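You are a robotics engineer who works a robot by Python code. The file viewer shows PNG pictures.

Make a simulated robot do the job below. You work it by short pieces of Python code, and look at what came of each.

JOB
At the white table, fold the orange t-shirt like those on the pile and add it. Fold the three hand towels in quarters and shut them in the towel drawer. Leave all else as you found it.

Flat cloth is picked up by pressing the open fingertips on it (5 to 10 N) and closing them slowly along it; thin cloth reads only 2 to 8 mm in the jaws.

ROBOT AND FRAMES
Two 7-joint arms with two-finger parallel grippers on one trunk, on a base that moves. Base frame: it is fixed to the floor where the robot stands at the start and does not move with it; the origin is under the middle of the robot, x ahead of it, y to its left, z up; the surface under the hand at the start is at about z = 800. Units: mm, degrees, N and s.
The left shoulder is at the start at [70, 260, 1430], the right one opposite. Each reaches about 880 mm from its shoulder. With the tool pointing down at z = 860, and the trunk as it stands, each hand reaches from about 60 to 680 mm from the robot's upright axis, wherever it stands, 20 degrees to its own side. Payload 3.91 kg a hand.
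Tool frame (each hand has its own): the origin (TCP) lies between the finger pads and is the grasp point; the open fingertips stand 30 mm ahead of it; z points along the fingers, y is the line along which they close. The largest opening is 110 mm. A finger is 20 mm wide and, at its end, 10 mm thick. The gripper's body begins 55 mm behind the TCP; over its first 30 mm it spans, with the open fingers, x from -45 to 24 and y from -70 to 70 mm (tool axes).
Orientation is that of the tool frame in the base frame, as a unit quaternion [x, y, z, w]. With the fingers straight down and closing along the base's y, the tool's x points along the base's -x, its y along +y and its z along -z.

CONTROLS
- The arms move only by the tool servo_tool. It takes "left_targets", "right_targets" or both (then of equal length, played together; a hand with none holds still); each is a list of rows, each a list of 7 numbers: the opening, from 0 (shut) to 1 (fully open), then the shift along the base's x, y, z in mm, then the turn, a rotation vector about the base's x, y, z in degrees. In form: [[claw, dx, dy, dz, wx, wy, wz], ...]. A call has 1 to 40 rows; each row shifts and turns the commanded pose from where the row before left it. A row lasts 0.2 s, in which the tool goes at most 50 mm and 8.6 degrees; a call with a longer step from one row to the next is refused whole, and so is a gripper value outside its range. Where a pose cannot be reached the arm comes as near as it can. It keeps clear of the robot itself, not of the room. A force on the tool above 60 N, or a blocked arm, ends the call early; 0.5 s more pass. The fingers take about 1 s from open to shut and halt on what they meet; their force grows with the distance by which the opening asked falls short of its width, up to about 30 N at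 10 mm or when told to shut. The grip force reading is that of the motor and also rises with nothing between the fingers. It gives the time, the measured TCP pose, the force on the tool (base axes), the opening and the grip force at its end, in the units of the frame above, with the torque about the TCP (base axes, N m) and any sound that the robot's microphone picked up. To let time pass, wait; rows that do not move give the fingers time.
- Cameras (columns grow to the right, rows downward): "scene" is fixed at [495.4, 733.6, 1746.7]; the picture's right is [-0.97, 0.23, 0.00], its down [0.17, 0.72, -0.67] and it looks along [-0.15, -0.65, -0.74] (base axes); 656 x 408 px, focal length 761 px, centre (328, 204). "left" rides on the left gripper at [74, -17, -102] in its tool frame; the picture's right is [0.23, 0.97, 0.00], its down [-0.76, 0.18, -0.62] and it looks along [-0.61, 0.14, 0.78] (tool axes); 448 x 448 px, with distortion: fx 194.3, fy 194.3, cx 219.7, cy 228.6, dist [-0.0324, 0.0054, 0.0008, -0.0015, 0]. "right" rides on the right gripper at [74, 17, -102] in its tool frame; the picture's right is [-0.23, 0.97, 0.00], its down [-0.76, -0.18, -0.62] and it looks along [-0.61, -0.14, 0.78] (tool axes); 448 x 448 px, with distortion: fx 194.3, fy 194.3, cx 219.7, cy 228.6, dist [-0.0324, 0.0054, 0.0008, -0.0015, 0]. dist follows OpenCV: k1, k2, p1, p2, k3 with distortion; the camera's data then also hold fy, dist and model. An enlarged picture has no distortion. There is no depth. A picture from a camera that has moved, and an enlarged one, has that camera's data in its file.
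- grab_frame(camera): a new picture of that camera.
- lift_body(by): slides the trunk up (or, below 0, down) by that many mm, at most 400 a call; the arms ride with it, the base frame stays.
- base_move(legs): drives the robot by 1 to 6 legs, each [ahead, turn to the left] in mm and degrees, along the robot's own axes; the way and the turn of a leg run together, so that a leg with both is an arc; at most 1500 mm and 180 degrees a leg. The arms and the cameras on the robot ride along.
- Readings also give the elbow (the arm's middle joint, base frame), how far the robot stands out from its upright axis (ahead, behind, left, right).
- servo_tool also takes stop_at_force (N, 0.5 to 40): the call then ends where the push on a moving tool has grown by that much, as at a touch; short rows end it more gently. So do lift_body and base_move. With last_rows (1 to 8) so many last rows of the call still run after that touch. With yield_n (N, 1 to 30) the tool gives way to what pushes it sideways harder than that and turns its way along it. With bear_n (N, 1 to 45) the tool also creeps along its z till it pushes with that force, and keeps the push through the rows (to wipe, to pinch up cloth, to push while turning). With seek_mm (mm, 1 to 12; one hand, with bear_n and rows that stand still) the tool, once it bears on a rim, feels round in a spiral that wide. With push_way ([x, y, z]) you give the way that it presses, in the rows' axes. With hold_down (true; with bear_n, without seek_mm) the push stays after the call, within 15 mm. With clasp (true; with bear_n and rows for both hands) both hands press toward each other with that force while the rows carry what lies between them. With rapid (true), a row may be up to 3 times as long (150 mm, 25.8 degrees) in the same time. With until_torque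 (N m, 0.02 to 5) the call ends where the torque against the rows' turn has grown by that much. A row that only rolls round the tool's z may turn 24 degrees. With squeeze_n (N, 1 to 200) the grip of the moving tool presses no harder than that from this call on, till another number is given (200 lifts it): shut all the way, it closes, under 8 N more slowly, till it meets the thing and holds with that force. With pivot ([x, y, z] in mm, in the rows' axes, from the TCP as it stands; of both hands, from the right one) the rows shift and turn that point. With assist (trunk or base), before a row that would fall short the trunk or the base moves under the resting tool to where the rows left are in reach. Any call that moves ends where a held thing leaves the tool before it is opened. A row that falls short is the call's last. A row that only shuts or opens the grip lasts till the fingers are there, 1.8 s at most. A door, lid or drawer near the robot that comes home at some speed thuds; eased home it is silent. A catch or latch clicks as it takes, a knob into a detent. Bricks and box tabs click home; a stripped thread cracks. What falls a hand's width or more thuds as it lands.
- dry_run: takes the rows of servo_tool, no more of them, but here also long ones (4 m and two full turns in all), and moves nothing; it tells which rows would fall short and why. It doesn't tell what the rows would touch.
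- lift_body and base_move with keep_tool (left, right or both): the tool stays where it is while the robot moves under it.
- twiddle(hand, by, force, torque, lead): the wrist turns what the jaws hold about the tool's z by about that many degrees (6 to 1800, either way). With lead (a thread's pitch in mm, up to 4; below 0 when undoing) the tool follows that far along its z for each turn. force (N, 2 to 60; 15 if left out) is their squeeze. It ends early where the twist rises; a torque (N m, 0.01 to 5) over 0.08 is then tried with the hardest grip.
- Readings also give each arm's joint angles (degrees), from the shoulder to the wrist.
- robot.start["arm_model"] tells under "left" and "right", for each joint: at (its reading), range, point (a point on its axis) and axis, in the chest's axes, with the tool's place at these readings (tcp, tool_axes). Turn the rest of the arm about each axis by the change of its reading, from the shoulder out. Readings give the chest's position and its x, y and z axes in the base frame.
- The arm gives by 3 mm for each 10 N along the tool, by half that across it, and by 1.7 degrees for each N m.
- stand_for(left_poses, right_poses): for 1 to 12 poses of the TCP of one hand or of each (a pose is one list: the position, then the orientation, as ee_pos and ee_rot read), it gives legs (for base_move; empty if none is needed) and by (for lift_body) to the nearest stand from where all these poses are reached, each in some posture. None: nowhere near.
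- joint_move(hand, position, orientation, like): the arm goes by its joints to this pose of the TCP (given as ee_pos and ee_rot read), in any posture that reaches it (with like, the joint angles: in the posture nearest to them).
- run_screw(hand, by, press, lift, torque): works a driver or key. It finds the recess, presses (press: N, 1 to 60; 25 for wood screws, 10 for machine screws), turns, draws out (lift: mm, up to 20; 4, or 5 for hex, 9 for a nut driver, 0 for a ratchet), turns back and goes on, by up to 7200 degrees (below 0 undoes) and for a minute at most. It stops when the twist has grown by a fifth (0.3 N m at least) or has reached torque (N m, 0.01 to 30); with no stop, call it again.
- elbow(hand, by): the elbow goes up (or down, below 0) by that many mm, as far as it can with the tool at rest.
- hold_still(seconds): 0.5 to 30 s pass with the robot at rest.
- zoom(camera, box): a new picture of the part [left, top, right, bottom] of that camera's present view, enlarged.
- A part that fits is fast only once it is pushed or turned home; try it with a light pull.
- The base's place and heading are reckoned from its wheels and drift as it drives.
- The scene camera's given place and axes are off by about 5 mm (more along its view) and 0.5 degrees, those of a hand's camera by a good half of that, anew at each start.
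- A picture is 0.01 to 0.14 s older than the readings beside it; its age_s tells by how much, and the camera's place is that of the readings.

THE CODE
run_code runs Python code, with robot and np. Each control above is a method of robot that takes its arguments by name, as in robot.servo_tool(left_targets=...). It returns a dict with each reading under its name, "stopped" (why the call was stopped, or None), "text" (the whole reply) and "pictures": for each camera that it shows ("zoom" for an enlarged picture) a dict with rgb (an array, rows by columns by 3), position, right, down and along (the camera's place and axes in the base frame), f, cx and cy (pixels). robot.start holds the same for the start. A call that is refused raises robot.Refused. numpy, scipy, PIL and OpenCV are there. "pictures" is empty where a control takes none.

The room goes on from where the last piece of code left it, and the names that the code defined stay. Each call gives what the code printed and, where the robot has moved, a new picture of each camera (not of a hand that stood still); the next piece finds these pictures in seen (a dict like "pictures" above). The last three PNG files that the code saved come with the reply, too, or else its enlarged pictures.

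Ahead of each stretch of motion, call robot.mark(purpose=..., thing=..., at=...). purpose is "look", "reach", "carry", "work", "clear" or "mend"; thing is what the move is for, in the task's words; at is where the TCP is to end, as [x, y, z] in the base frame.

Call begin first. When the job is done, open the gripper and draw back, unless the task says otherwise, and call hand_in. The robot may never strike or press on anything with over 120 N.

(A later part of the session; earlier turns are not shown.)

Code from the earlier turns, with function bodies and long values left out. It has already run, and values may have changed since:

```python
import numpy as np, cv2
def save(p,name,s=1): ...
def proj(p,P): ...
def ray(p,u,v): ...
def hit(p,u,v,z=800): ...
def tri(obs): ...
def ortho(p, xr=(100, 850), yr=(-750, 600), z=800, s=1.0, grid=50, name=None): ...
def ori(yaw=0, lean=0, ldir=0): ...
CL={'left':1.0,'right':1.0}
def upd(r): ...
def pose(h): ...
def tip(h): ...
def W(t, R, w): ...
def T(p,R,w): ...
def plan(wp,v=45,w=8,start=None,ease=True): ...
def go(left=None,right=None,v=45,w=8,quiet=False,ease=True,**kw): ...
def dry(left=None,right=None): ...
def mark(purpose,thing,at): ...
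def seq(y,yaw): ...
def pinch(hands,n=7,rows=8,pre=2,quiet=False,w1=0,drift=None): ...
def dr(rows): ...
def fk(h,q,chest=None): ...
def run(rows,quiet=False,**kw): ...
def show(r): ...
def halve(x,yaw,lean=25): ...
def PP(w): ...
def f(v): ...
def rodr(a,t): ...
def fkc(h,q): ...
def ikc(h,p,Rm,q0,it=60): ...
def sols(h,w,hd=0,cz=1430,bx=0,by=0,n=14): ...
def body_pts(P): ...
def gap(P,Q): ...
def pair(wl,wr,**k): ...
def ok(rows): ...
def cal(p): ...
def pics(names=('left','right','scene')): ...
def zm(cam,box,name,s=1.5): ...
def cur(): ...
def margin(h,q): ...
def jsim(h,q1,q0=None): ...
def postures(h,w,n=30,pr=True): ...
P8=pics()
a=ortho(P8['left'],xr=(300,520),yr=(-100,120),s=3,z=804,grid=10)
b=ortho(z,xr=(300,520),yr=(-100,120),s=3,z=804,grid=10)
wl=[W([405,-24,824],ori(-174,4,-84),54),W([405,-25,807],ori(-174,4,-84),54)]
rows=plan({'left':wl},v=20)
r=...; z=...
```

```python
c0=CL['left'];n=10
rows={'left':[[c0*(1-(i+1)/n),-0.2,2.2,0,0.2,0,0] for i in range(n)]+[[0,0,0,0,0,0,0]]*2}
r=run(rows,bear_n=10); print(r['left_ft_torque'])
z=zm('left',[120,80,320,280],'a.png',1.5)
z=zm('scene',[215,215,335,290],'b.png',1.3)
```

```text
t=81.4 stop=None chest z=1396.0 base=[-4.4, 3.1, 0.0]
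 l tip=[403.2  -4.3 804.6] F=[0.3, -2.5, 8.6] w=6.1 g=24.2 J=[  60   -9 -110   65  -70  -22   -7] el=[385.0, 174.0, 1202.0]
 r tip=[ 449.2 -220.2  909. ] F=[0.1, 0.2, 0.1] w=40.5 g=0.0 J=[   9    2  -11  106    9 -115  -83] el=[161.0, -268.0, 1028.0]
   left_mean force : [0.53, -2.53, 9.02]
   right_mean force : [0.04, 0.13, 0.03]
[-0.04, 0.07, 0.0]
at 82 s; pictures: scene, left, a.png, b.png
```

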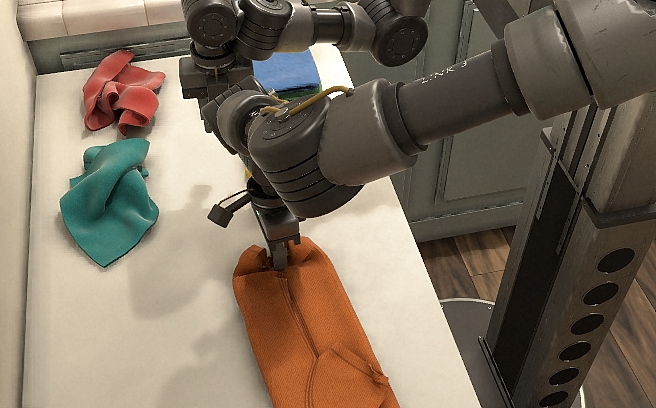

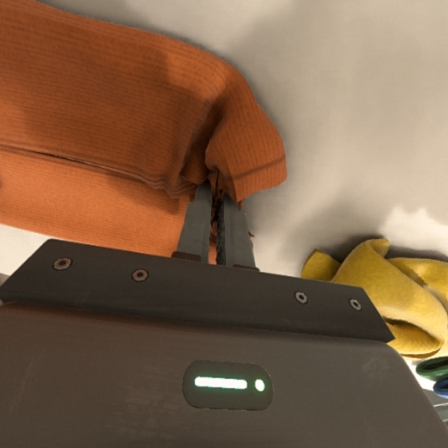

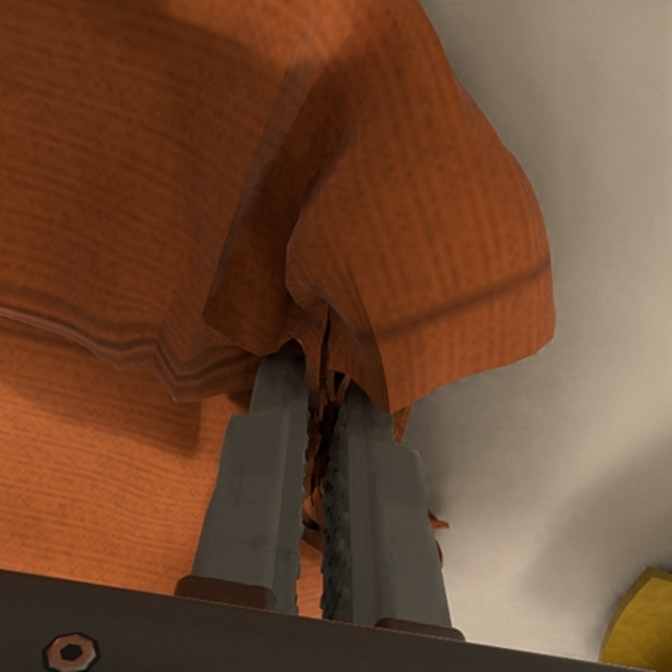

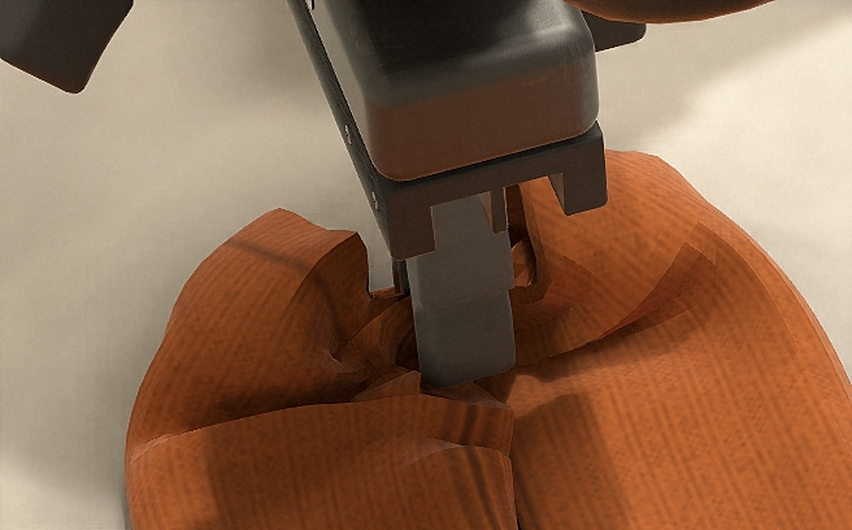

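```python
mark('work','orange t-shirt',[387,140,858])
rows=plan({'left':[W([405,-22,880],ori(-174,8,90),0),W([406,-45,965],ori(-174,20,90),0)]},v=28)
if dr(rows):
    r=run(rows)
    z=zm('scene',[170,150,420,400],'b.png',1.5)
    z=zm('left',[0,0,448,280],'a.png',1.5)
```

```text
DRY: every row is in reach
t=83.5 stop=None chest z=1396.0 base=[-4.4, 3.1, 0.0]
 l tip=[406.5 -43.  961.5] F=[0.0, 0.0, -1.2] w=5.9 g=23.6 J=[ 68  10 -94 102 -66 -22   1] el=[421.0, 292.0, 1256.0]
 r tip=[ 449.6 -220.   908.9] F=[0.0, -0.1, 0.1] w=40.5 g=0.1 J=[   9    2  -11  106    9 -115  -83] el=[161.0, -268.0, 1028.0]
at 84 s; pictures: scene, left, b.png, a.png
```

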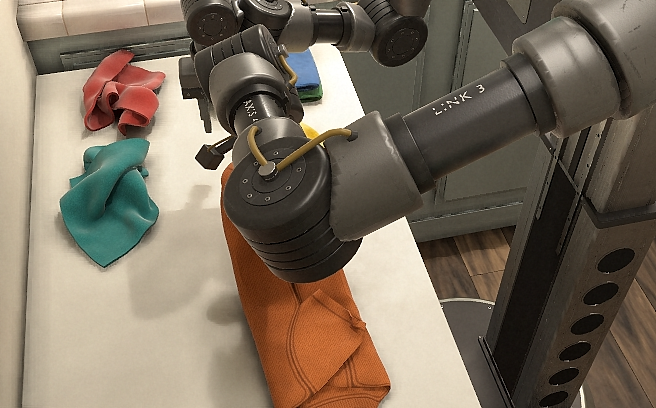

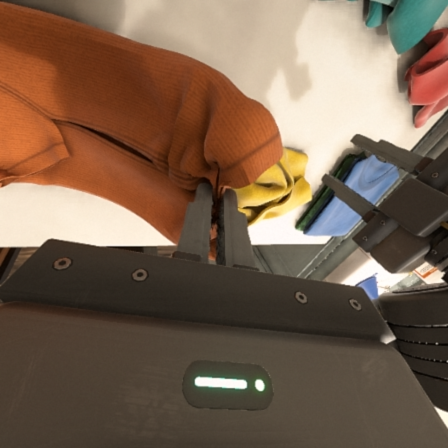

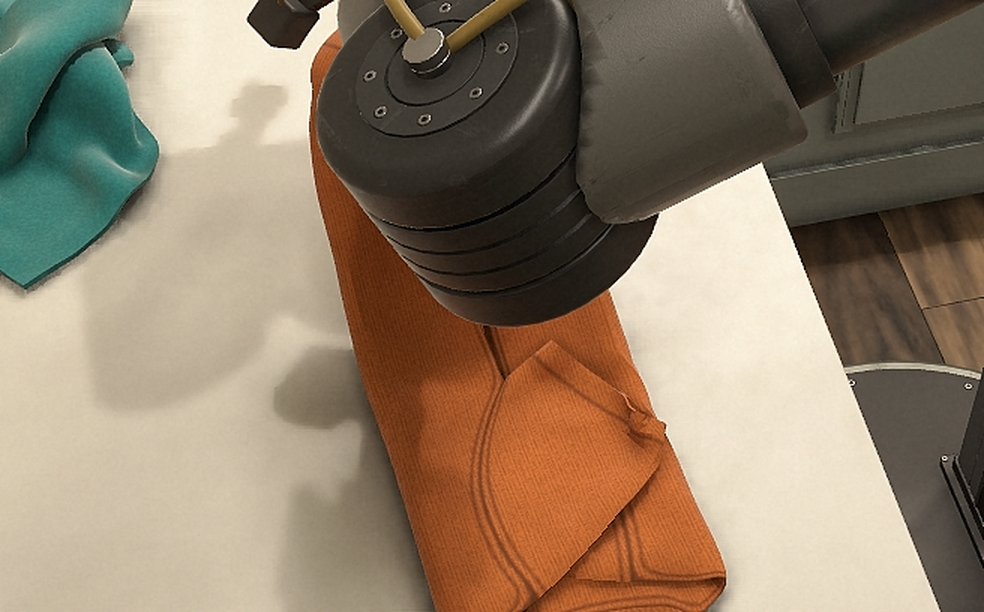

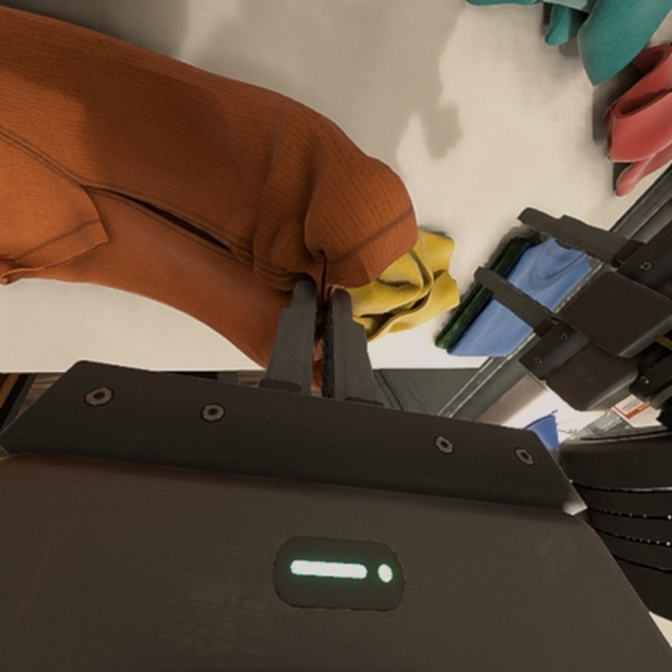

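```python
P9=pics()
a=ortho(z:=cal(robot.zoom(camera='scene',box=[170,170,420,408])['pictures']['zoom']),xr=(240,540),yr=(-120,330),s=2.2,z=806,grid=25,name='a.png')
z=zm('right',[100,120,420,300],'c.png',1.5)
```

```text
at 84 s; pictures: a.png, c.png
```

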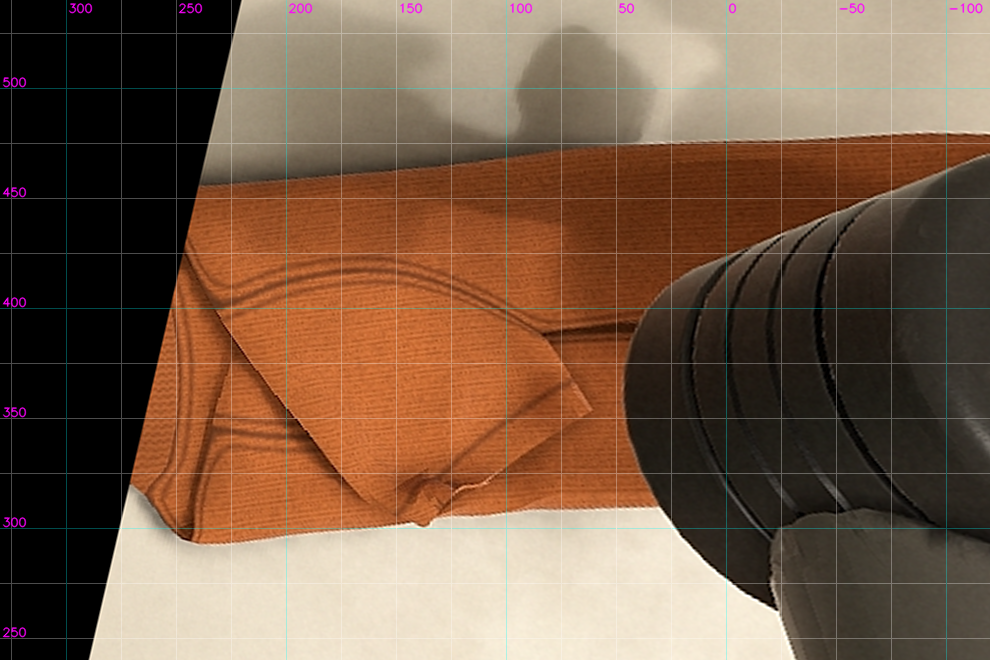

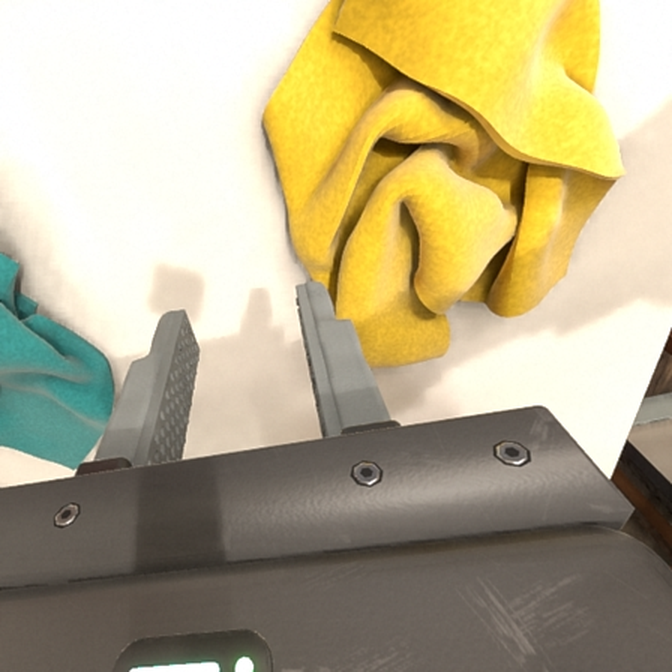

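```python
rows=plan({'left':[W([409,-85,1010],ori(-174,32,90),0),W([404,-20,985],ori(-174,34,90),0),W([397,55,930],ori(-174,36,90),0)]},v=28)
if dr(rows):
    r=run(rows)
    a=ortho(z:=cal(robot.zoom(camera='scene',box=[170,170,420,408])['pictures']['zoom']),xr=(240,540),yr=(-120,330),s=2.2,z=806,grid=25,name='a.png')
    ortho(robot.grab_frame(camera='left')['pictures']['left'],xr=(240,540),yr=(-120,330),s=2.2,z=806,grid=25,name='b.png')
```

```text
DRY: every row is in reach
t=85.9 stop=None chest z=1396.4 base=[-4.4, 3.1, 0.0]
 l tip=[396.3  55.8 929.3] F=[-0.6, -0.5, -2.0] w=5.9 g=23.3 J=[ 55  36 -90 110 -44 -17 -28] el=[338.0, 455.0, 1211.0]
 r tip=[ 449.6 -219.8  909. ] F=[-0.2, 0.1, 0.1] w=40.5 g=0.0 J=[   9    2  -11  106    9 -115  -83] el=[161.0, -268.0, 1028.0]
at 86 s; pictures: scene, left, a.png, b.png
```

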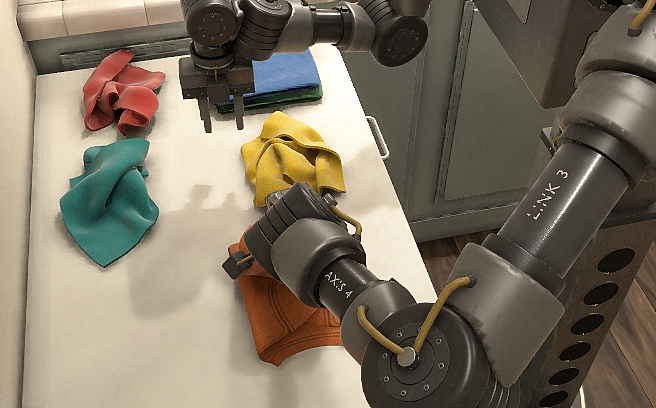

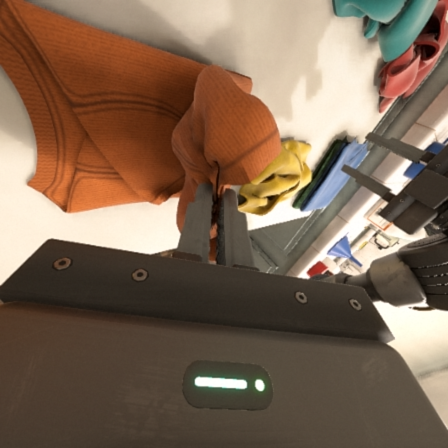

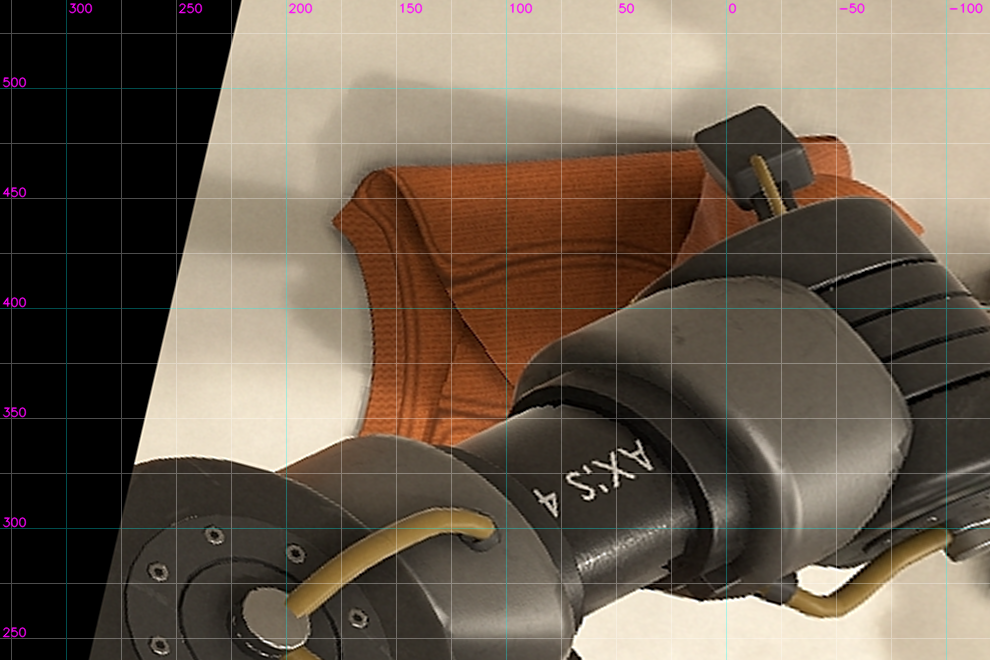

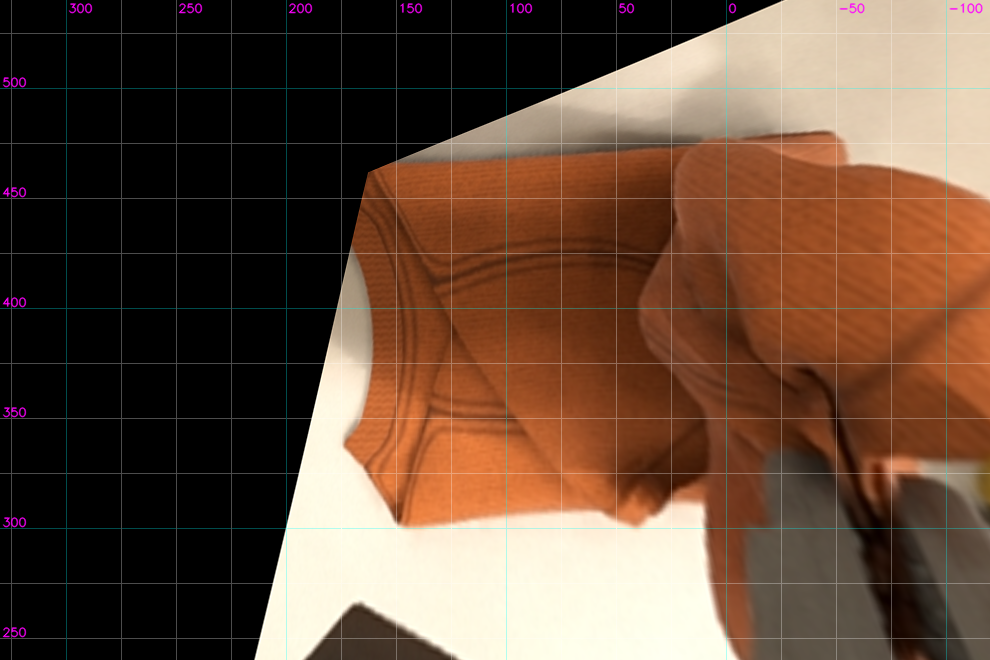

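```python
rows=plan({'left':[W([393,90,885],ori(-175,38,90),0),W([391,108,832],ori(-176,42,90),0)]},v=22)
if dr(rows):
    r=run(rows)
    z=zm('scene',[200,205,380,380],'a.png',1.5)
    z=zm('left',[40,0,360,280],'b.png',1.5)
```

```text
DRY: every row is in reach
t=88.0 stop=None chest z=1396.3 base=[-4.4, 3.1, 0.0]
 l tip=[391.5 108.1 832.7] F=[-0.7, -0.9, -1.9] w=5.9 g=23.5 J=[ 45  40 -93  94 -29  -2 -51] el=[288.0, 478.0, 1175.0]
 r tip=[ 449.7 -219.7  908.9] F=[-0.1, 0.0, 0.1] w=40.5 g=0.0 J=[   9    2  -11  106    9 -115  -83] el=[161.0, -268.0, 1028.0]
at 88 s; pictures: scene, left, a.png, b.png
```

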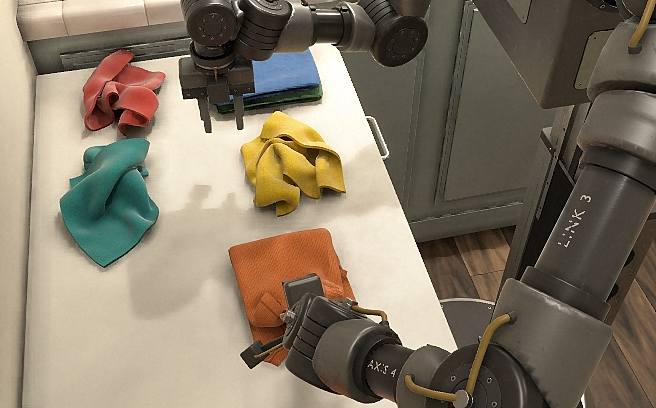

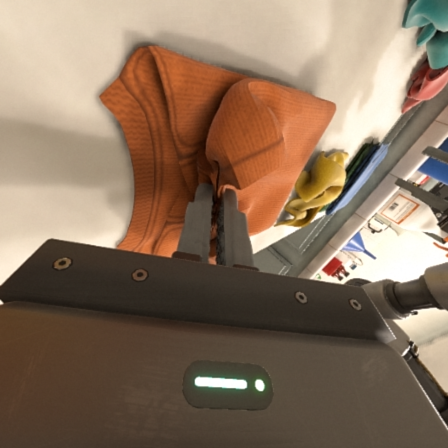

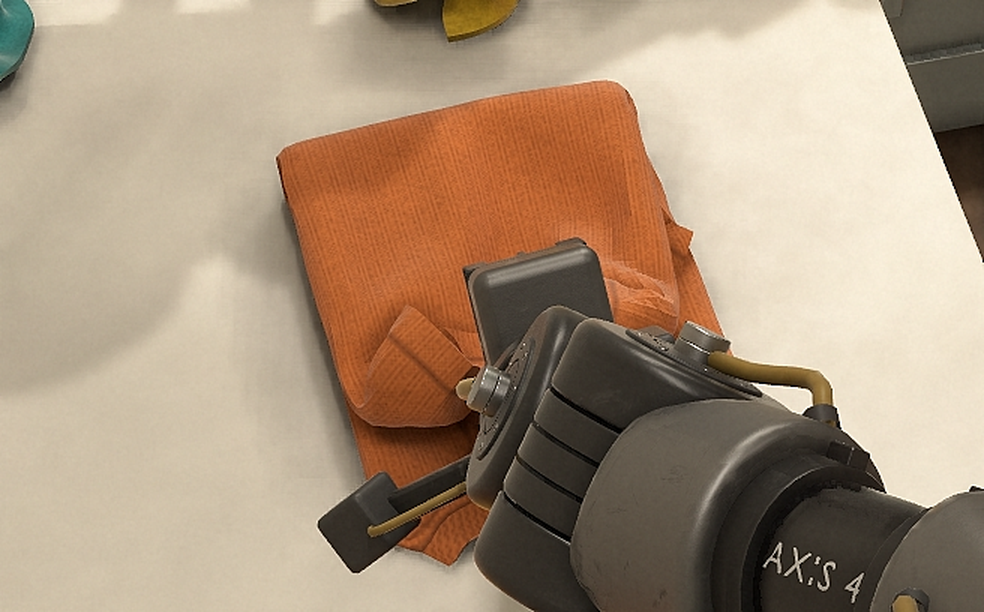

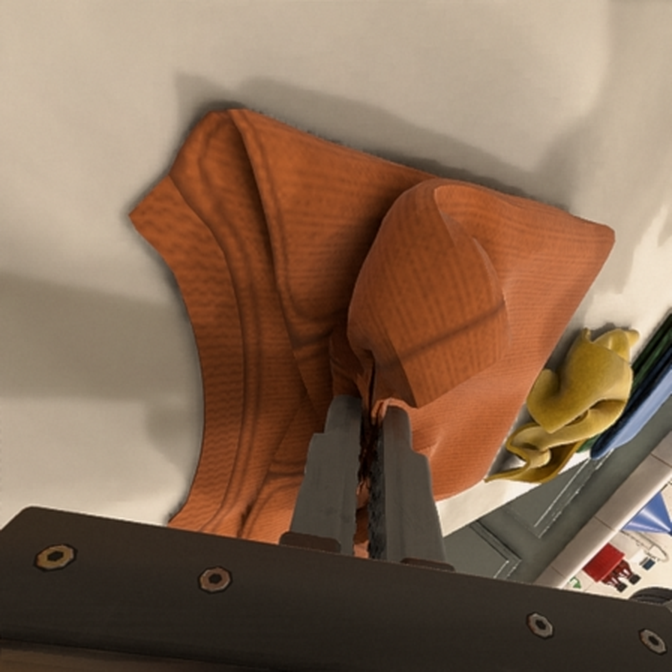

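```python
mark('clear','orange t-shirt',[385,230,900])
rows=plan({'left':[W([391,110,833],ori(-176,42,90),24),W([389,150,846],ori(-176,42,90),28),W([387,200,885],ori(-176,36,90),30)]},v=25,ease=False)
if dr(rows):
    r=run(rows)
    z=zm('scene',[200,205,380,380],'a.png',1.5)
    z=zm('left',[130,60,360,280],'b.png',1.5)
```

```text
DRY: every row is in reach
t=89.9 stop=None chest z=1396.3 base=[-4.4, 3.1, 0.0]
 l tip=[386.6 199.6 884.5] F=[-0.3, -0.7, -1.6] w=30.8 g=0.0 J=[ 51  53 -92 105 -37  -2 -49] el=[266.0, 542.0, 1234.0]
 r tip=[ 449.8 -219.8  908.9] F=[-0.1, -0.2, 0.2] w=40.5 g=0.0 J=[   9    2  -11  106    9 -115  -83] el=[161.0, -268.0, 1028.0]
at 90 s; pictures: scene, left, a.png, b.png
```

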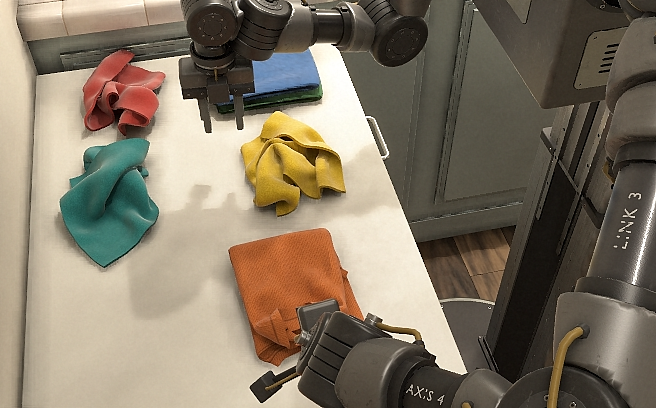

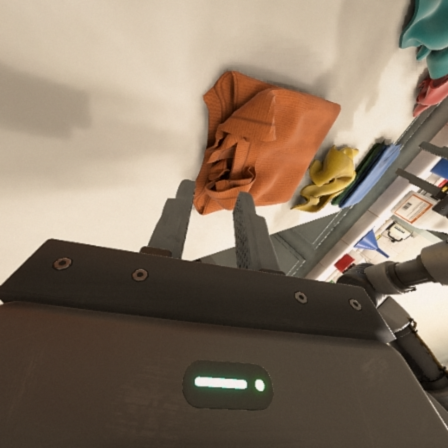

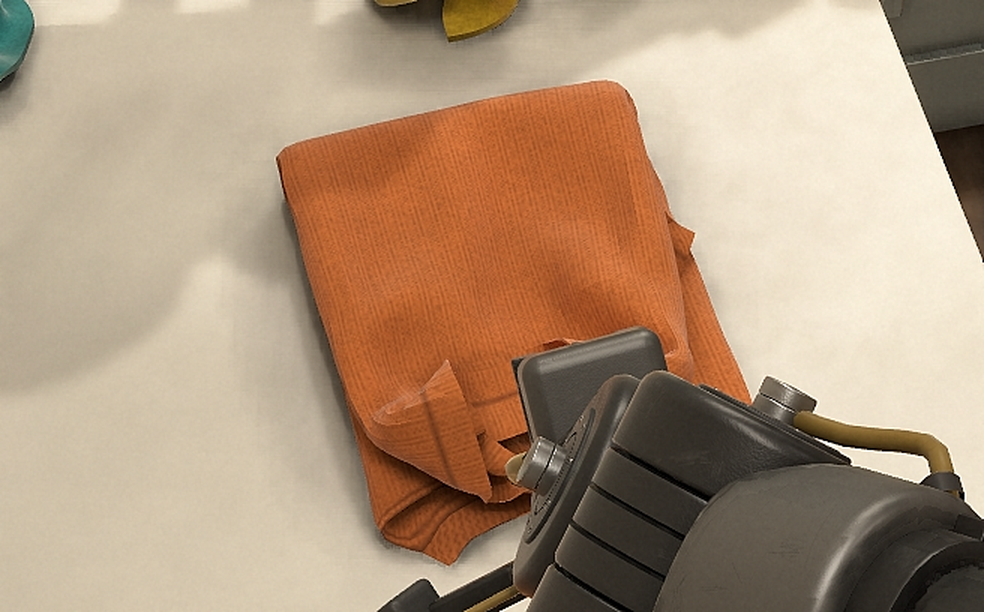

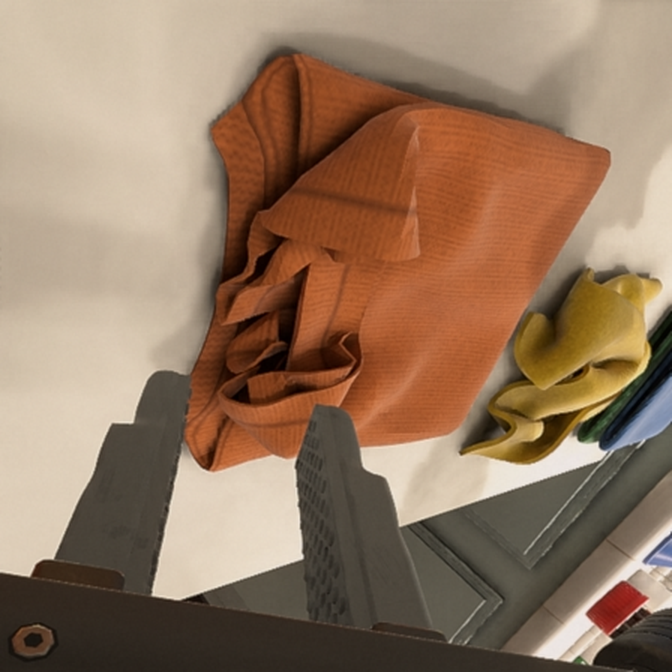

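```python
zs=zm('scene',[240,285,340,355],'a.png',1.6)
zl=zm('left',[195,95,285,230],'b.png',2)
print(zs['rgb'].shape,zl['rgb'].shape)
za=cal(robot.zoom(camera='scene',box=[200,205,380,380])['pictures']['zoom']); zb=robot.zoom(camera='left',box=[130,60,360,280])['pictures']['zoom']
for a,b in [((447,362),(418,257)),((489,501),(255,215)),((550,342),(358,335)),((375,415),(412,112)),((447,566),(210,127))]:
    print(tri([(za,a[0]/1.5,a[1]/1.5),(zb,b[0]/1.5,b[1]/1.5)]))
```

```text
(408, 656, 3) (448, 448, 3)
(array([425.3, 110.6, 846.3]), [0.3, 0.3])
(array([416.8, 145.8, 792.7]), [0.3, 0.3])
(array([380. ,  90.9, 819.1]), [1.0, 1.0])
(array([460.6, 112.4, 820.1]), [3.3, 3.3])
(array([437.6, 155.7, 765.1]), [0.4, 0.4])
at 90 s; pictures: a.png, b.png
```

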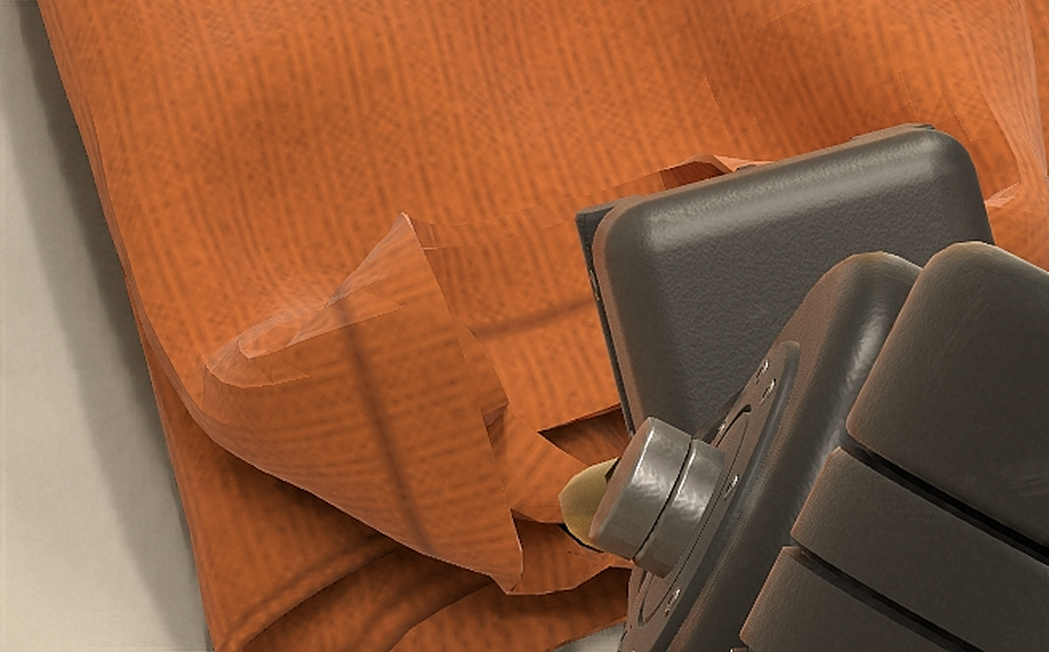

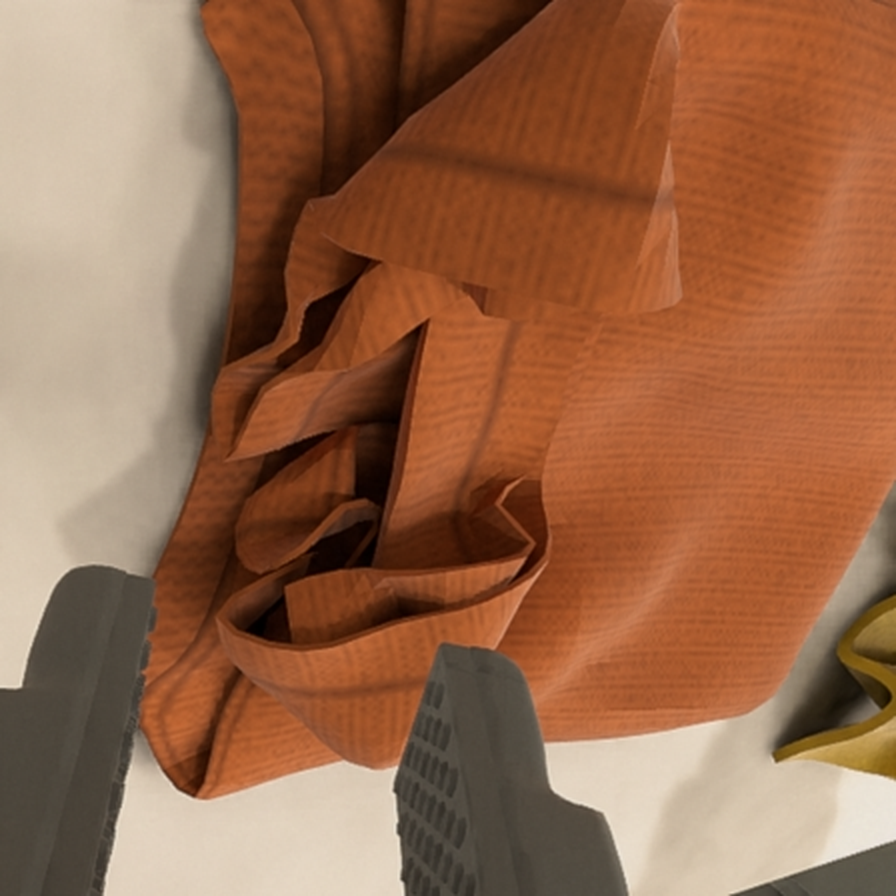

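```python
a=ortho(za,xr=(270,500),yr=(-100,200),s=2,z=815,grid=25);b=ortho(zb,xr=(270,500),yr=(-100,200),s=2,z=815,grid=25); save(np.hstack([a,b]),'a.png')
zp=zm('scene',[190,25,340,125],'b.png',1.5)
for yaw in (4,184):
    print(yaw); QQ=postures('right',W([398,-40,860],ori(yaw,15,-86),0))
```

```text
4
0 [  66.   16. -109.   97.  -51.  -22.  160.] marg 12 el [ 406. -335. 1235.] dq 242 minz 860 mid [ 570.   71. 1034.]
1 [ 58.  18. -95.  96. -61. -26. 154.] marg 18 el [ 381. -347. 1196.] dq 237 minz 860 mid [ 576.   29. 1009.]
2 [ 42.  17. -69.  93. -79. -38. 145.] marg 5 el [ 328. -340. 1129.] dq 228 minz 860 mid [570. -38. 962.]
3 [  14.   -2.  -47.   92.   82. -110.  -37.] marg 2 el [ 181. -223. 1035.] dq 73 minz 860 mid [ 434. -114.  886.]
4 [  11.   -4.  -42.   94.   72. -107.  -31.] marg -0 el [ 164. -214. 1031.] dq 62 minz 860 mid [ 433. -117.  884.]
5 [   1.  -11.  -21.  100.   22. -101.   -4.] marg -8 el [ 109. -175. 1028.] dq 79 minz 860 mid [ 427. -129.  877.]
6 [   0.  -14.  -15.  100.    5. -101.    6.] marg -11 el [ 100. -160. 1031.] dq 88 minz 860 mid [ 426. -132.  877.]
7 [  -0.  -16.  -10.  100.   -6. -101.   12.] marg -13 el [  98. -150. 1034.] dq 95 minz 860 mid [ 426. -134.  876.]
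8 [  -0.  -19.   -3.  100.  -22. -101.   21.] marg -16 el [  99. -134. 1039.] dq 104 minz 860 mid [ 428. -136.  876.]
9 [   0.  -21.    1.   99.  -32. -102.   27.] marg -18 el [ 102. -125. 1043.] dq 110 minz 860 mid [ 430. -139.  876.]
184
0 [  85.    1. -145.  100.  -20.  -13.   -3.] marg 2 el [ 445. -250. 1335.] dq 134 minz 860 mid [ 509.  195. 1098.]
1 [  77.    9. -130.   99.  -35.  -16.  -11.] marg 17 el [ 434. -298. 1294.] dq 118 minz 860 mid [ 544.  139. 1072.]
2 [  69.   14. -115.   98.  -47.  -20.  -18.] marg 32 el [ 415. -327. 1252.] dq 104 minz 860 mid [ 564.   89. 1045.]
3 [ 59.  18. -98.  96. -59. -25. -25.] marg 25 el [ 386. -345. 1204.] dq 90 minz 860 mid [ 575.   37. 1014.]
4 [ 53.  18. -87.  95. -67. -30. -29.] marg 17 el [ 364. -349. 1173.] dq 85 minz 860 mid [577.   5. 993.]
5 [ 46.  18. -77.  94. -74. -34. -33.] marg 10 el [ 343. -345. 1147.] dq 83 minz 860 mid [574. -21. 975.]
6 [ 40.  16. -65.  92. -82. -40. -37.] marg 2 el [ 318. -335. 1119.] dq 91 minz 860 mid [567. -48. 954.]
7 [  14.   -2.  -47.   92.   82. -110.  143.] marg 2 el [ 181. -222. 1035.] dq 226 minz 860 mid [ 435. -114.  885.]
8 [   7.   -7.  -34.   97.   54. -104.  158.] marg -4 el [ 139. -200. 1028.] dq 241 minz 860 mid [ 431. -122.  881.]
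9 [   3.  -10.  -26.   99.   34. -102.  170.] marg -7 el [ 117. -184. 1027.] dq 252 minz 860 mid [ 428. -126.  878.]
10 [  -0.  -16.  -10.  100.   -5. -101. -169.] marg -13 el [  98. -150. 1034.] dq 86 minz 860 mid [ 426. -134.  876.]
at 90 s; pictures: a.png, b.png
```

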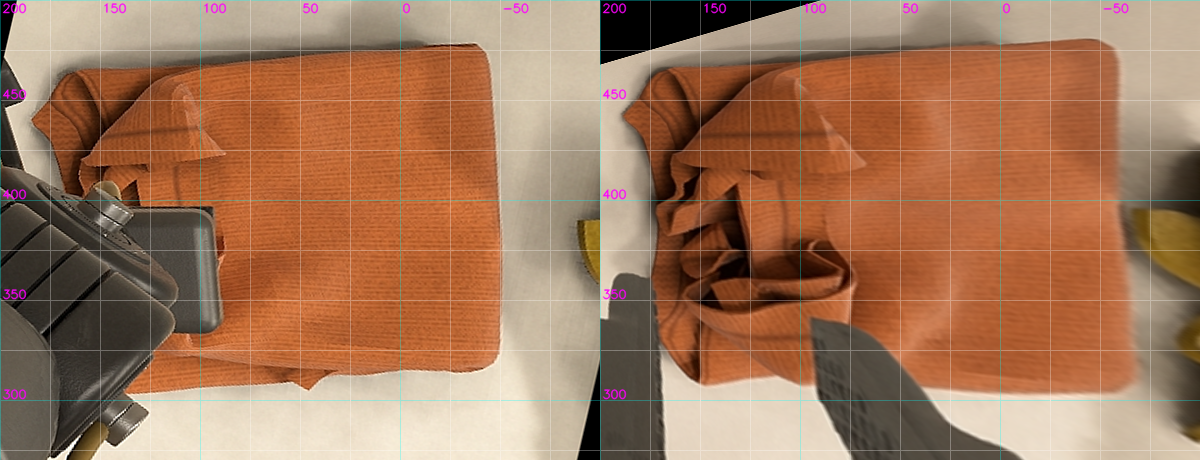

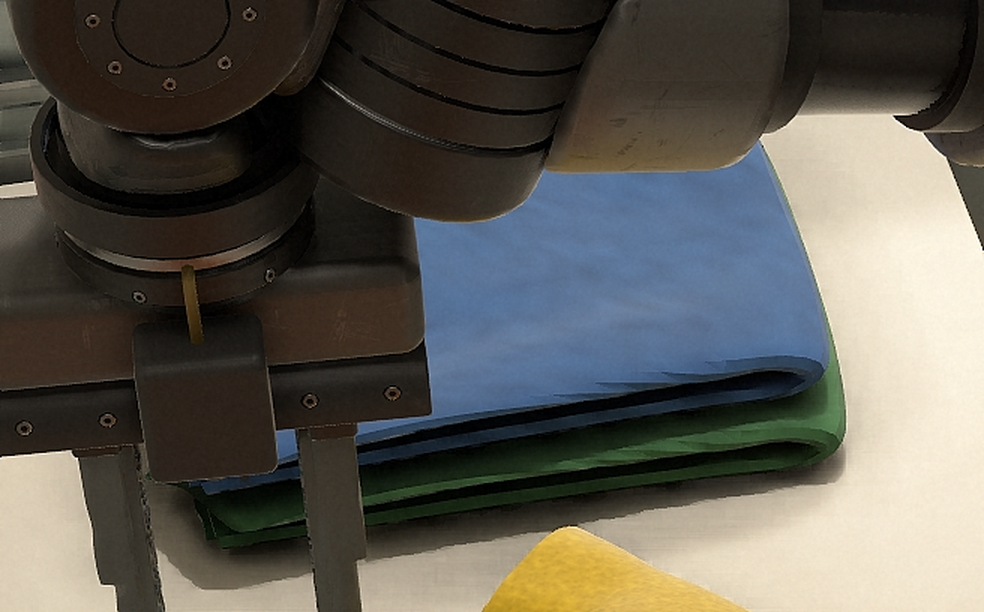

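```python
gr=lambda z,w=32: W([397,-38,z],ori(183,8,-87),w)
for y1,l in [(150,20),(183,20),(130,15),(183,30)]:
    wr=[W([420,-130,910],ori(y1,l,-87),36),gr(850)]
    t=ok(plan({'right':wr+[gr(805)]},v=40)); print(y1,l,t[:150])
    if t.startswith('every'): break
wl=[W([388,200,890],ori(-130,30,90),30),W([392,150,880],ori(-86,22,94),40)]
rows=plan({'right':wr,'left':wl},v=40)
if dr(rows):
    mark('reach','orange t-shirt',[397,-42,838])
    r=run(rows)
    P10=pics()
    a=ortho(P10['right'],xr=(270,500),yr=(-100,200),s=2,z=815,grid=25);b=ortho(P10['left'],xr=(270,500),yr=(-100,200),s=2,z=815,grid=25); save(np.hstack([a,b]),'a.png')
```

```text
150 20 right hand would fall short: row 9 (row 9: the arm would meet the robot's body; short by 4.0 mm and 2.0 degrees; another posture of the arm reaches th
183 20 right hand would fall short: row 11, 12, 13 (row 11: the arm would meet the robot's body; short by 8.0 mm and 6.0 degrees; another posture of the arm 
130 15 right hand would fall short: row 15 (row 15: the arm would meet the robot's body; short by 20.0 mm and 0.0 degrees; another posture of the arm reaches
183 30 right hand would fall short: row 10, 11, 12, 13, 14 (row 10: the arm would meet the robot's body; short by 8.0 mm and 7.0 degrees; another posture of 
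DRY: right hand would fall short: row 10, 11, 12, 13, 14 (row 10: the arm would meet the robot's body; short by 8.0 mm and 8.0 degrees; another posture of the arm reaches the last pose; with assist the robot looks for a place from which the rows are in reach)
at 90 s; pictures: scene
```

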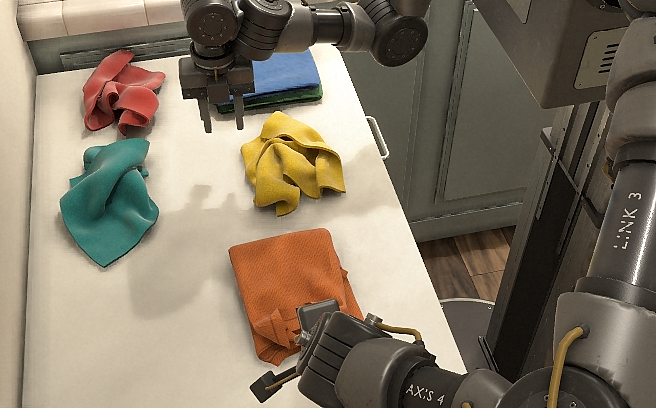

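```python
good=[]
for y1 in (120,150,183,210):
  for (x,y,z) in [(420,-130,910),(450,-150,960),(520,-140,920),(560,-140,900)]:
    for l in (8,25):
        wr=[W([x,y,z],ori(y1,l,-87),36),gr(850)]
        rows=plan({'right':wr+[W([397,-25,803],ori(183,8,-87),32)]},v=45)
        t=ok(rows)
        if t.startswith('every'): good.append((y1,x,y,z,l,len(rows['right'])))
print(good)
```

```text
[]
at 90 s; pictures: scene
```

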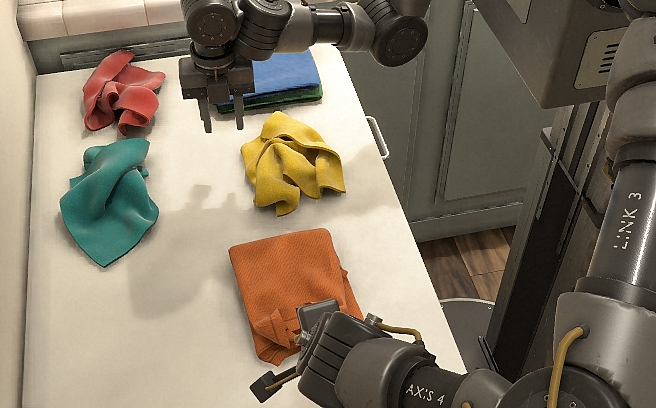

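```python
def jm(h,w,like):
    r=upd(robot.joint_move(hand=h,position=[float(x) for x in w[0]],orientation=[float(x) for x in w[1].as_quat()],like=[float(x) for x in like])); show(r); return r
w=W([397,-45,865],ori(183,10,-87),32)
QQ=postures('right',w,pr=False); q=min(QQ,key=lambda q:np.abs(q-np.array([53,16,-90,93,-67,-28,-27])).sum()); print(q.round()); print(jsim('right',q).round())
mark('reach','orange t-shirt',[397,-42,838])
r=jm('right',w,q)
```

```text
[ 53.  15. -85.  94. -75. -33. -23.]
[[ 450. -219.  909.  161. -268. 1028.]
 [ 505. -188.  932.  188. -273. 1036.]
 [ 549. -144.  957.  214. -278. 1045.]
 [ 575.  -91.  979.  238. -283. 1056.]
 [ 582.  -36.  993.  261. -289. 1069.]
 [ 571.   13.  994.  283. -294. 1084.]
 [ 544.   49.  981.  303. -301. 1099.]
 [ 508.   64.  956.  322. -307. 1116.]
 [ 468.   53.  923.  339. -314. 1134.]
 [ 429.   16.  890.  355. -322. 1153.]
 [ 397.  -45.  865.  369. -330. 1173.]]
t=92.7 stop=None chest z=1395.0 base=[-4.4, 3.1, 0.0]
 l tip=[386.5 199.5 884.5] F=[-0.3, -0.6, -1.6] w=30.8 g=0.1 J=[ 51  53 -92 105 -37  -2 -49] el=[266.0, 542.0, 1234.0]
 r tip=[397.7 -45.3 864.9] F=[0.2, 0.4, -0.1] w=40.5 g=0.1 J=[ 53  15 -85  95 -75 -33 -23] el=[369.0, -331.0, 1172.0]
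at 93 s; pictures: scene, right
```

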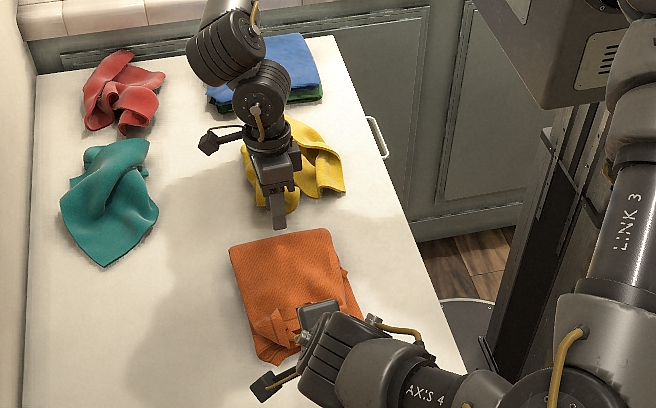

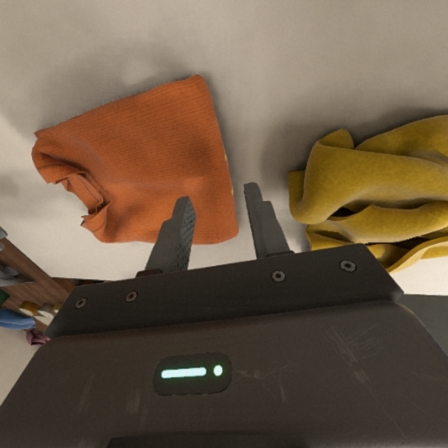

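```python
zr=zm('right',[20,120,140,250],'b.png',2)
zr2=robot.zoom(camera='right',box=[20,50,280,270])['pictures']['zoom']
ortho(zr2,xr=(270,500),yr=(-100,200),s=3,z=812,grid=25,name='a.png');
```

```text
at 93 s; pictures: b.png, a.png
```

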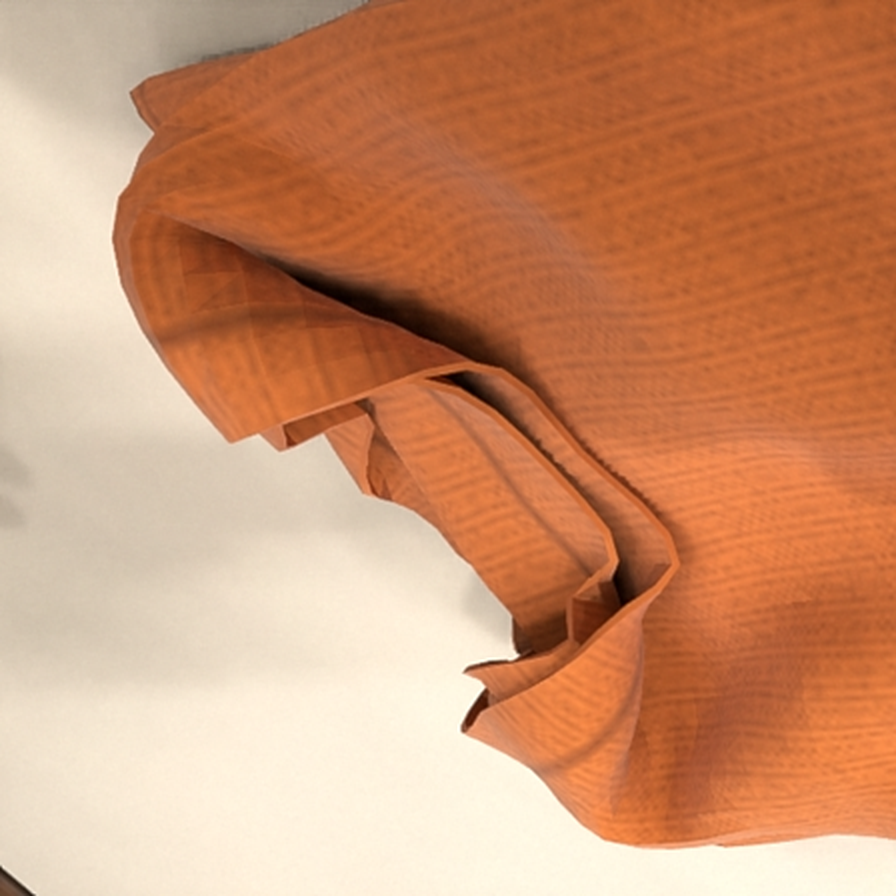

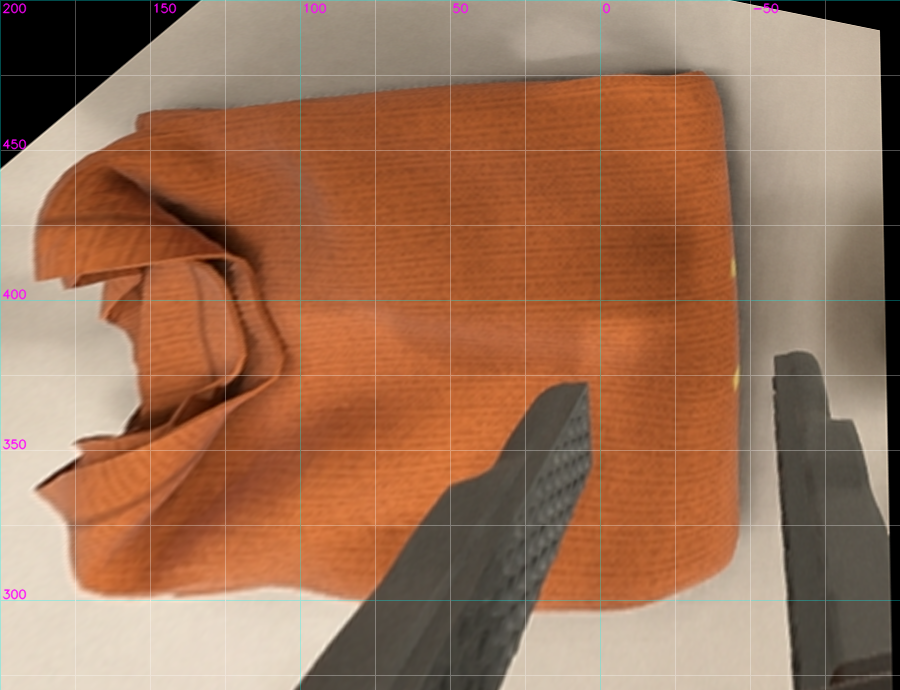

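```python
for a,b in [((678,565),(548,545)),((232,440),(680,298)),((465,730),(220,618)),((490,368),(600,322)),((615,570),(530,548)),((370,492),(230,460)),((120,230),(675,10))]:
    print(tri([(zr,a[0]/2,a[1]/2),(zl,b[0]/2,b[1]/2)]))
```

```text
(array([377.1,  93.7, 827.8]), [4.4, 4.4])
(array([425.4, 121.8, 855. ]), [2.9, 2.9])
(array([352.7, 163.7, 825.1]), [4.8, 4.8])
(array([417.1, 104.2, 827.6]), [1.7, 1.7])
(array([378.8, 103.3, 831.1]), [4.6, 4.6])
(array([388.2, 165.8, 813.8]), [5.8, 5.8])
(array([454.2, 132.6, 841.9]), [5.7, 5.7])
at 93 s; pictures: none, as the robot has not moved
```

```python
wr=[W([396,-37,835],ori(183,8,-87),32),W([396,-36,811],ori(183,8,-87),32)]
wl=[W([390,170,895],ori(-125,28,90),20),W([394,110,890],ori(-86,22,94),16)]
rows=plan({'right':wr,'left':wl},v=30)
if dr(rows):
    r=run(rows,quiet=True)
    r=run({'right':[[CL['right'],0,0,0,0,0,0]]*4},bear_n=9); print(r['right_ft_torque'])
    z=zm('right',[130,100,310,280],'a.png',1.5)
```

```text
DRY: every row is in reach
t=96.8 stop=None chest z=1396.7 base=[-4.4, 3.1, 0.0]
 l tip=[393.9 110.2 890.5] F=[0.0, -0.3, -0.9] w=17.3 g=0.0 J=[ 52  34 -85 108 -59 -27  62] el=[331.0, 449.0, 1196.0]
 r tip=[395.6 -35.2 805.7] F=[0.1, -0.7, 5.7] w=33.5 g=0.0 J=[ 51  11 -92  83 -65 -32 -31] el=[362.0, -304.0, 1158.0]
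   left_mean force : [0.09, -0.18, -0.89]
   right_mean force : [0.5, -0.26, 2.47]
[0.07, -0.03, 0.0]
at 97 s; pictures: scene, right, left, a.png
```

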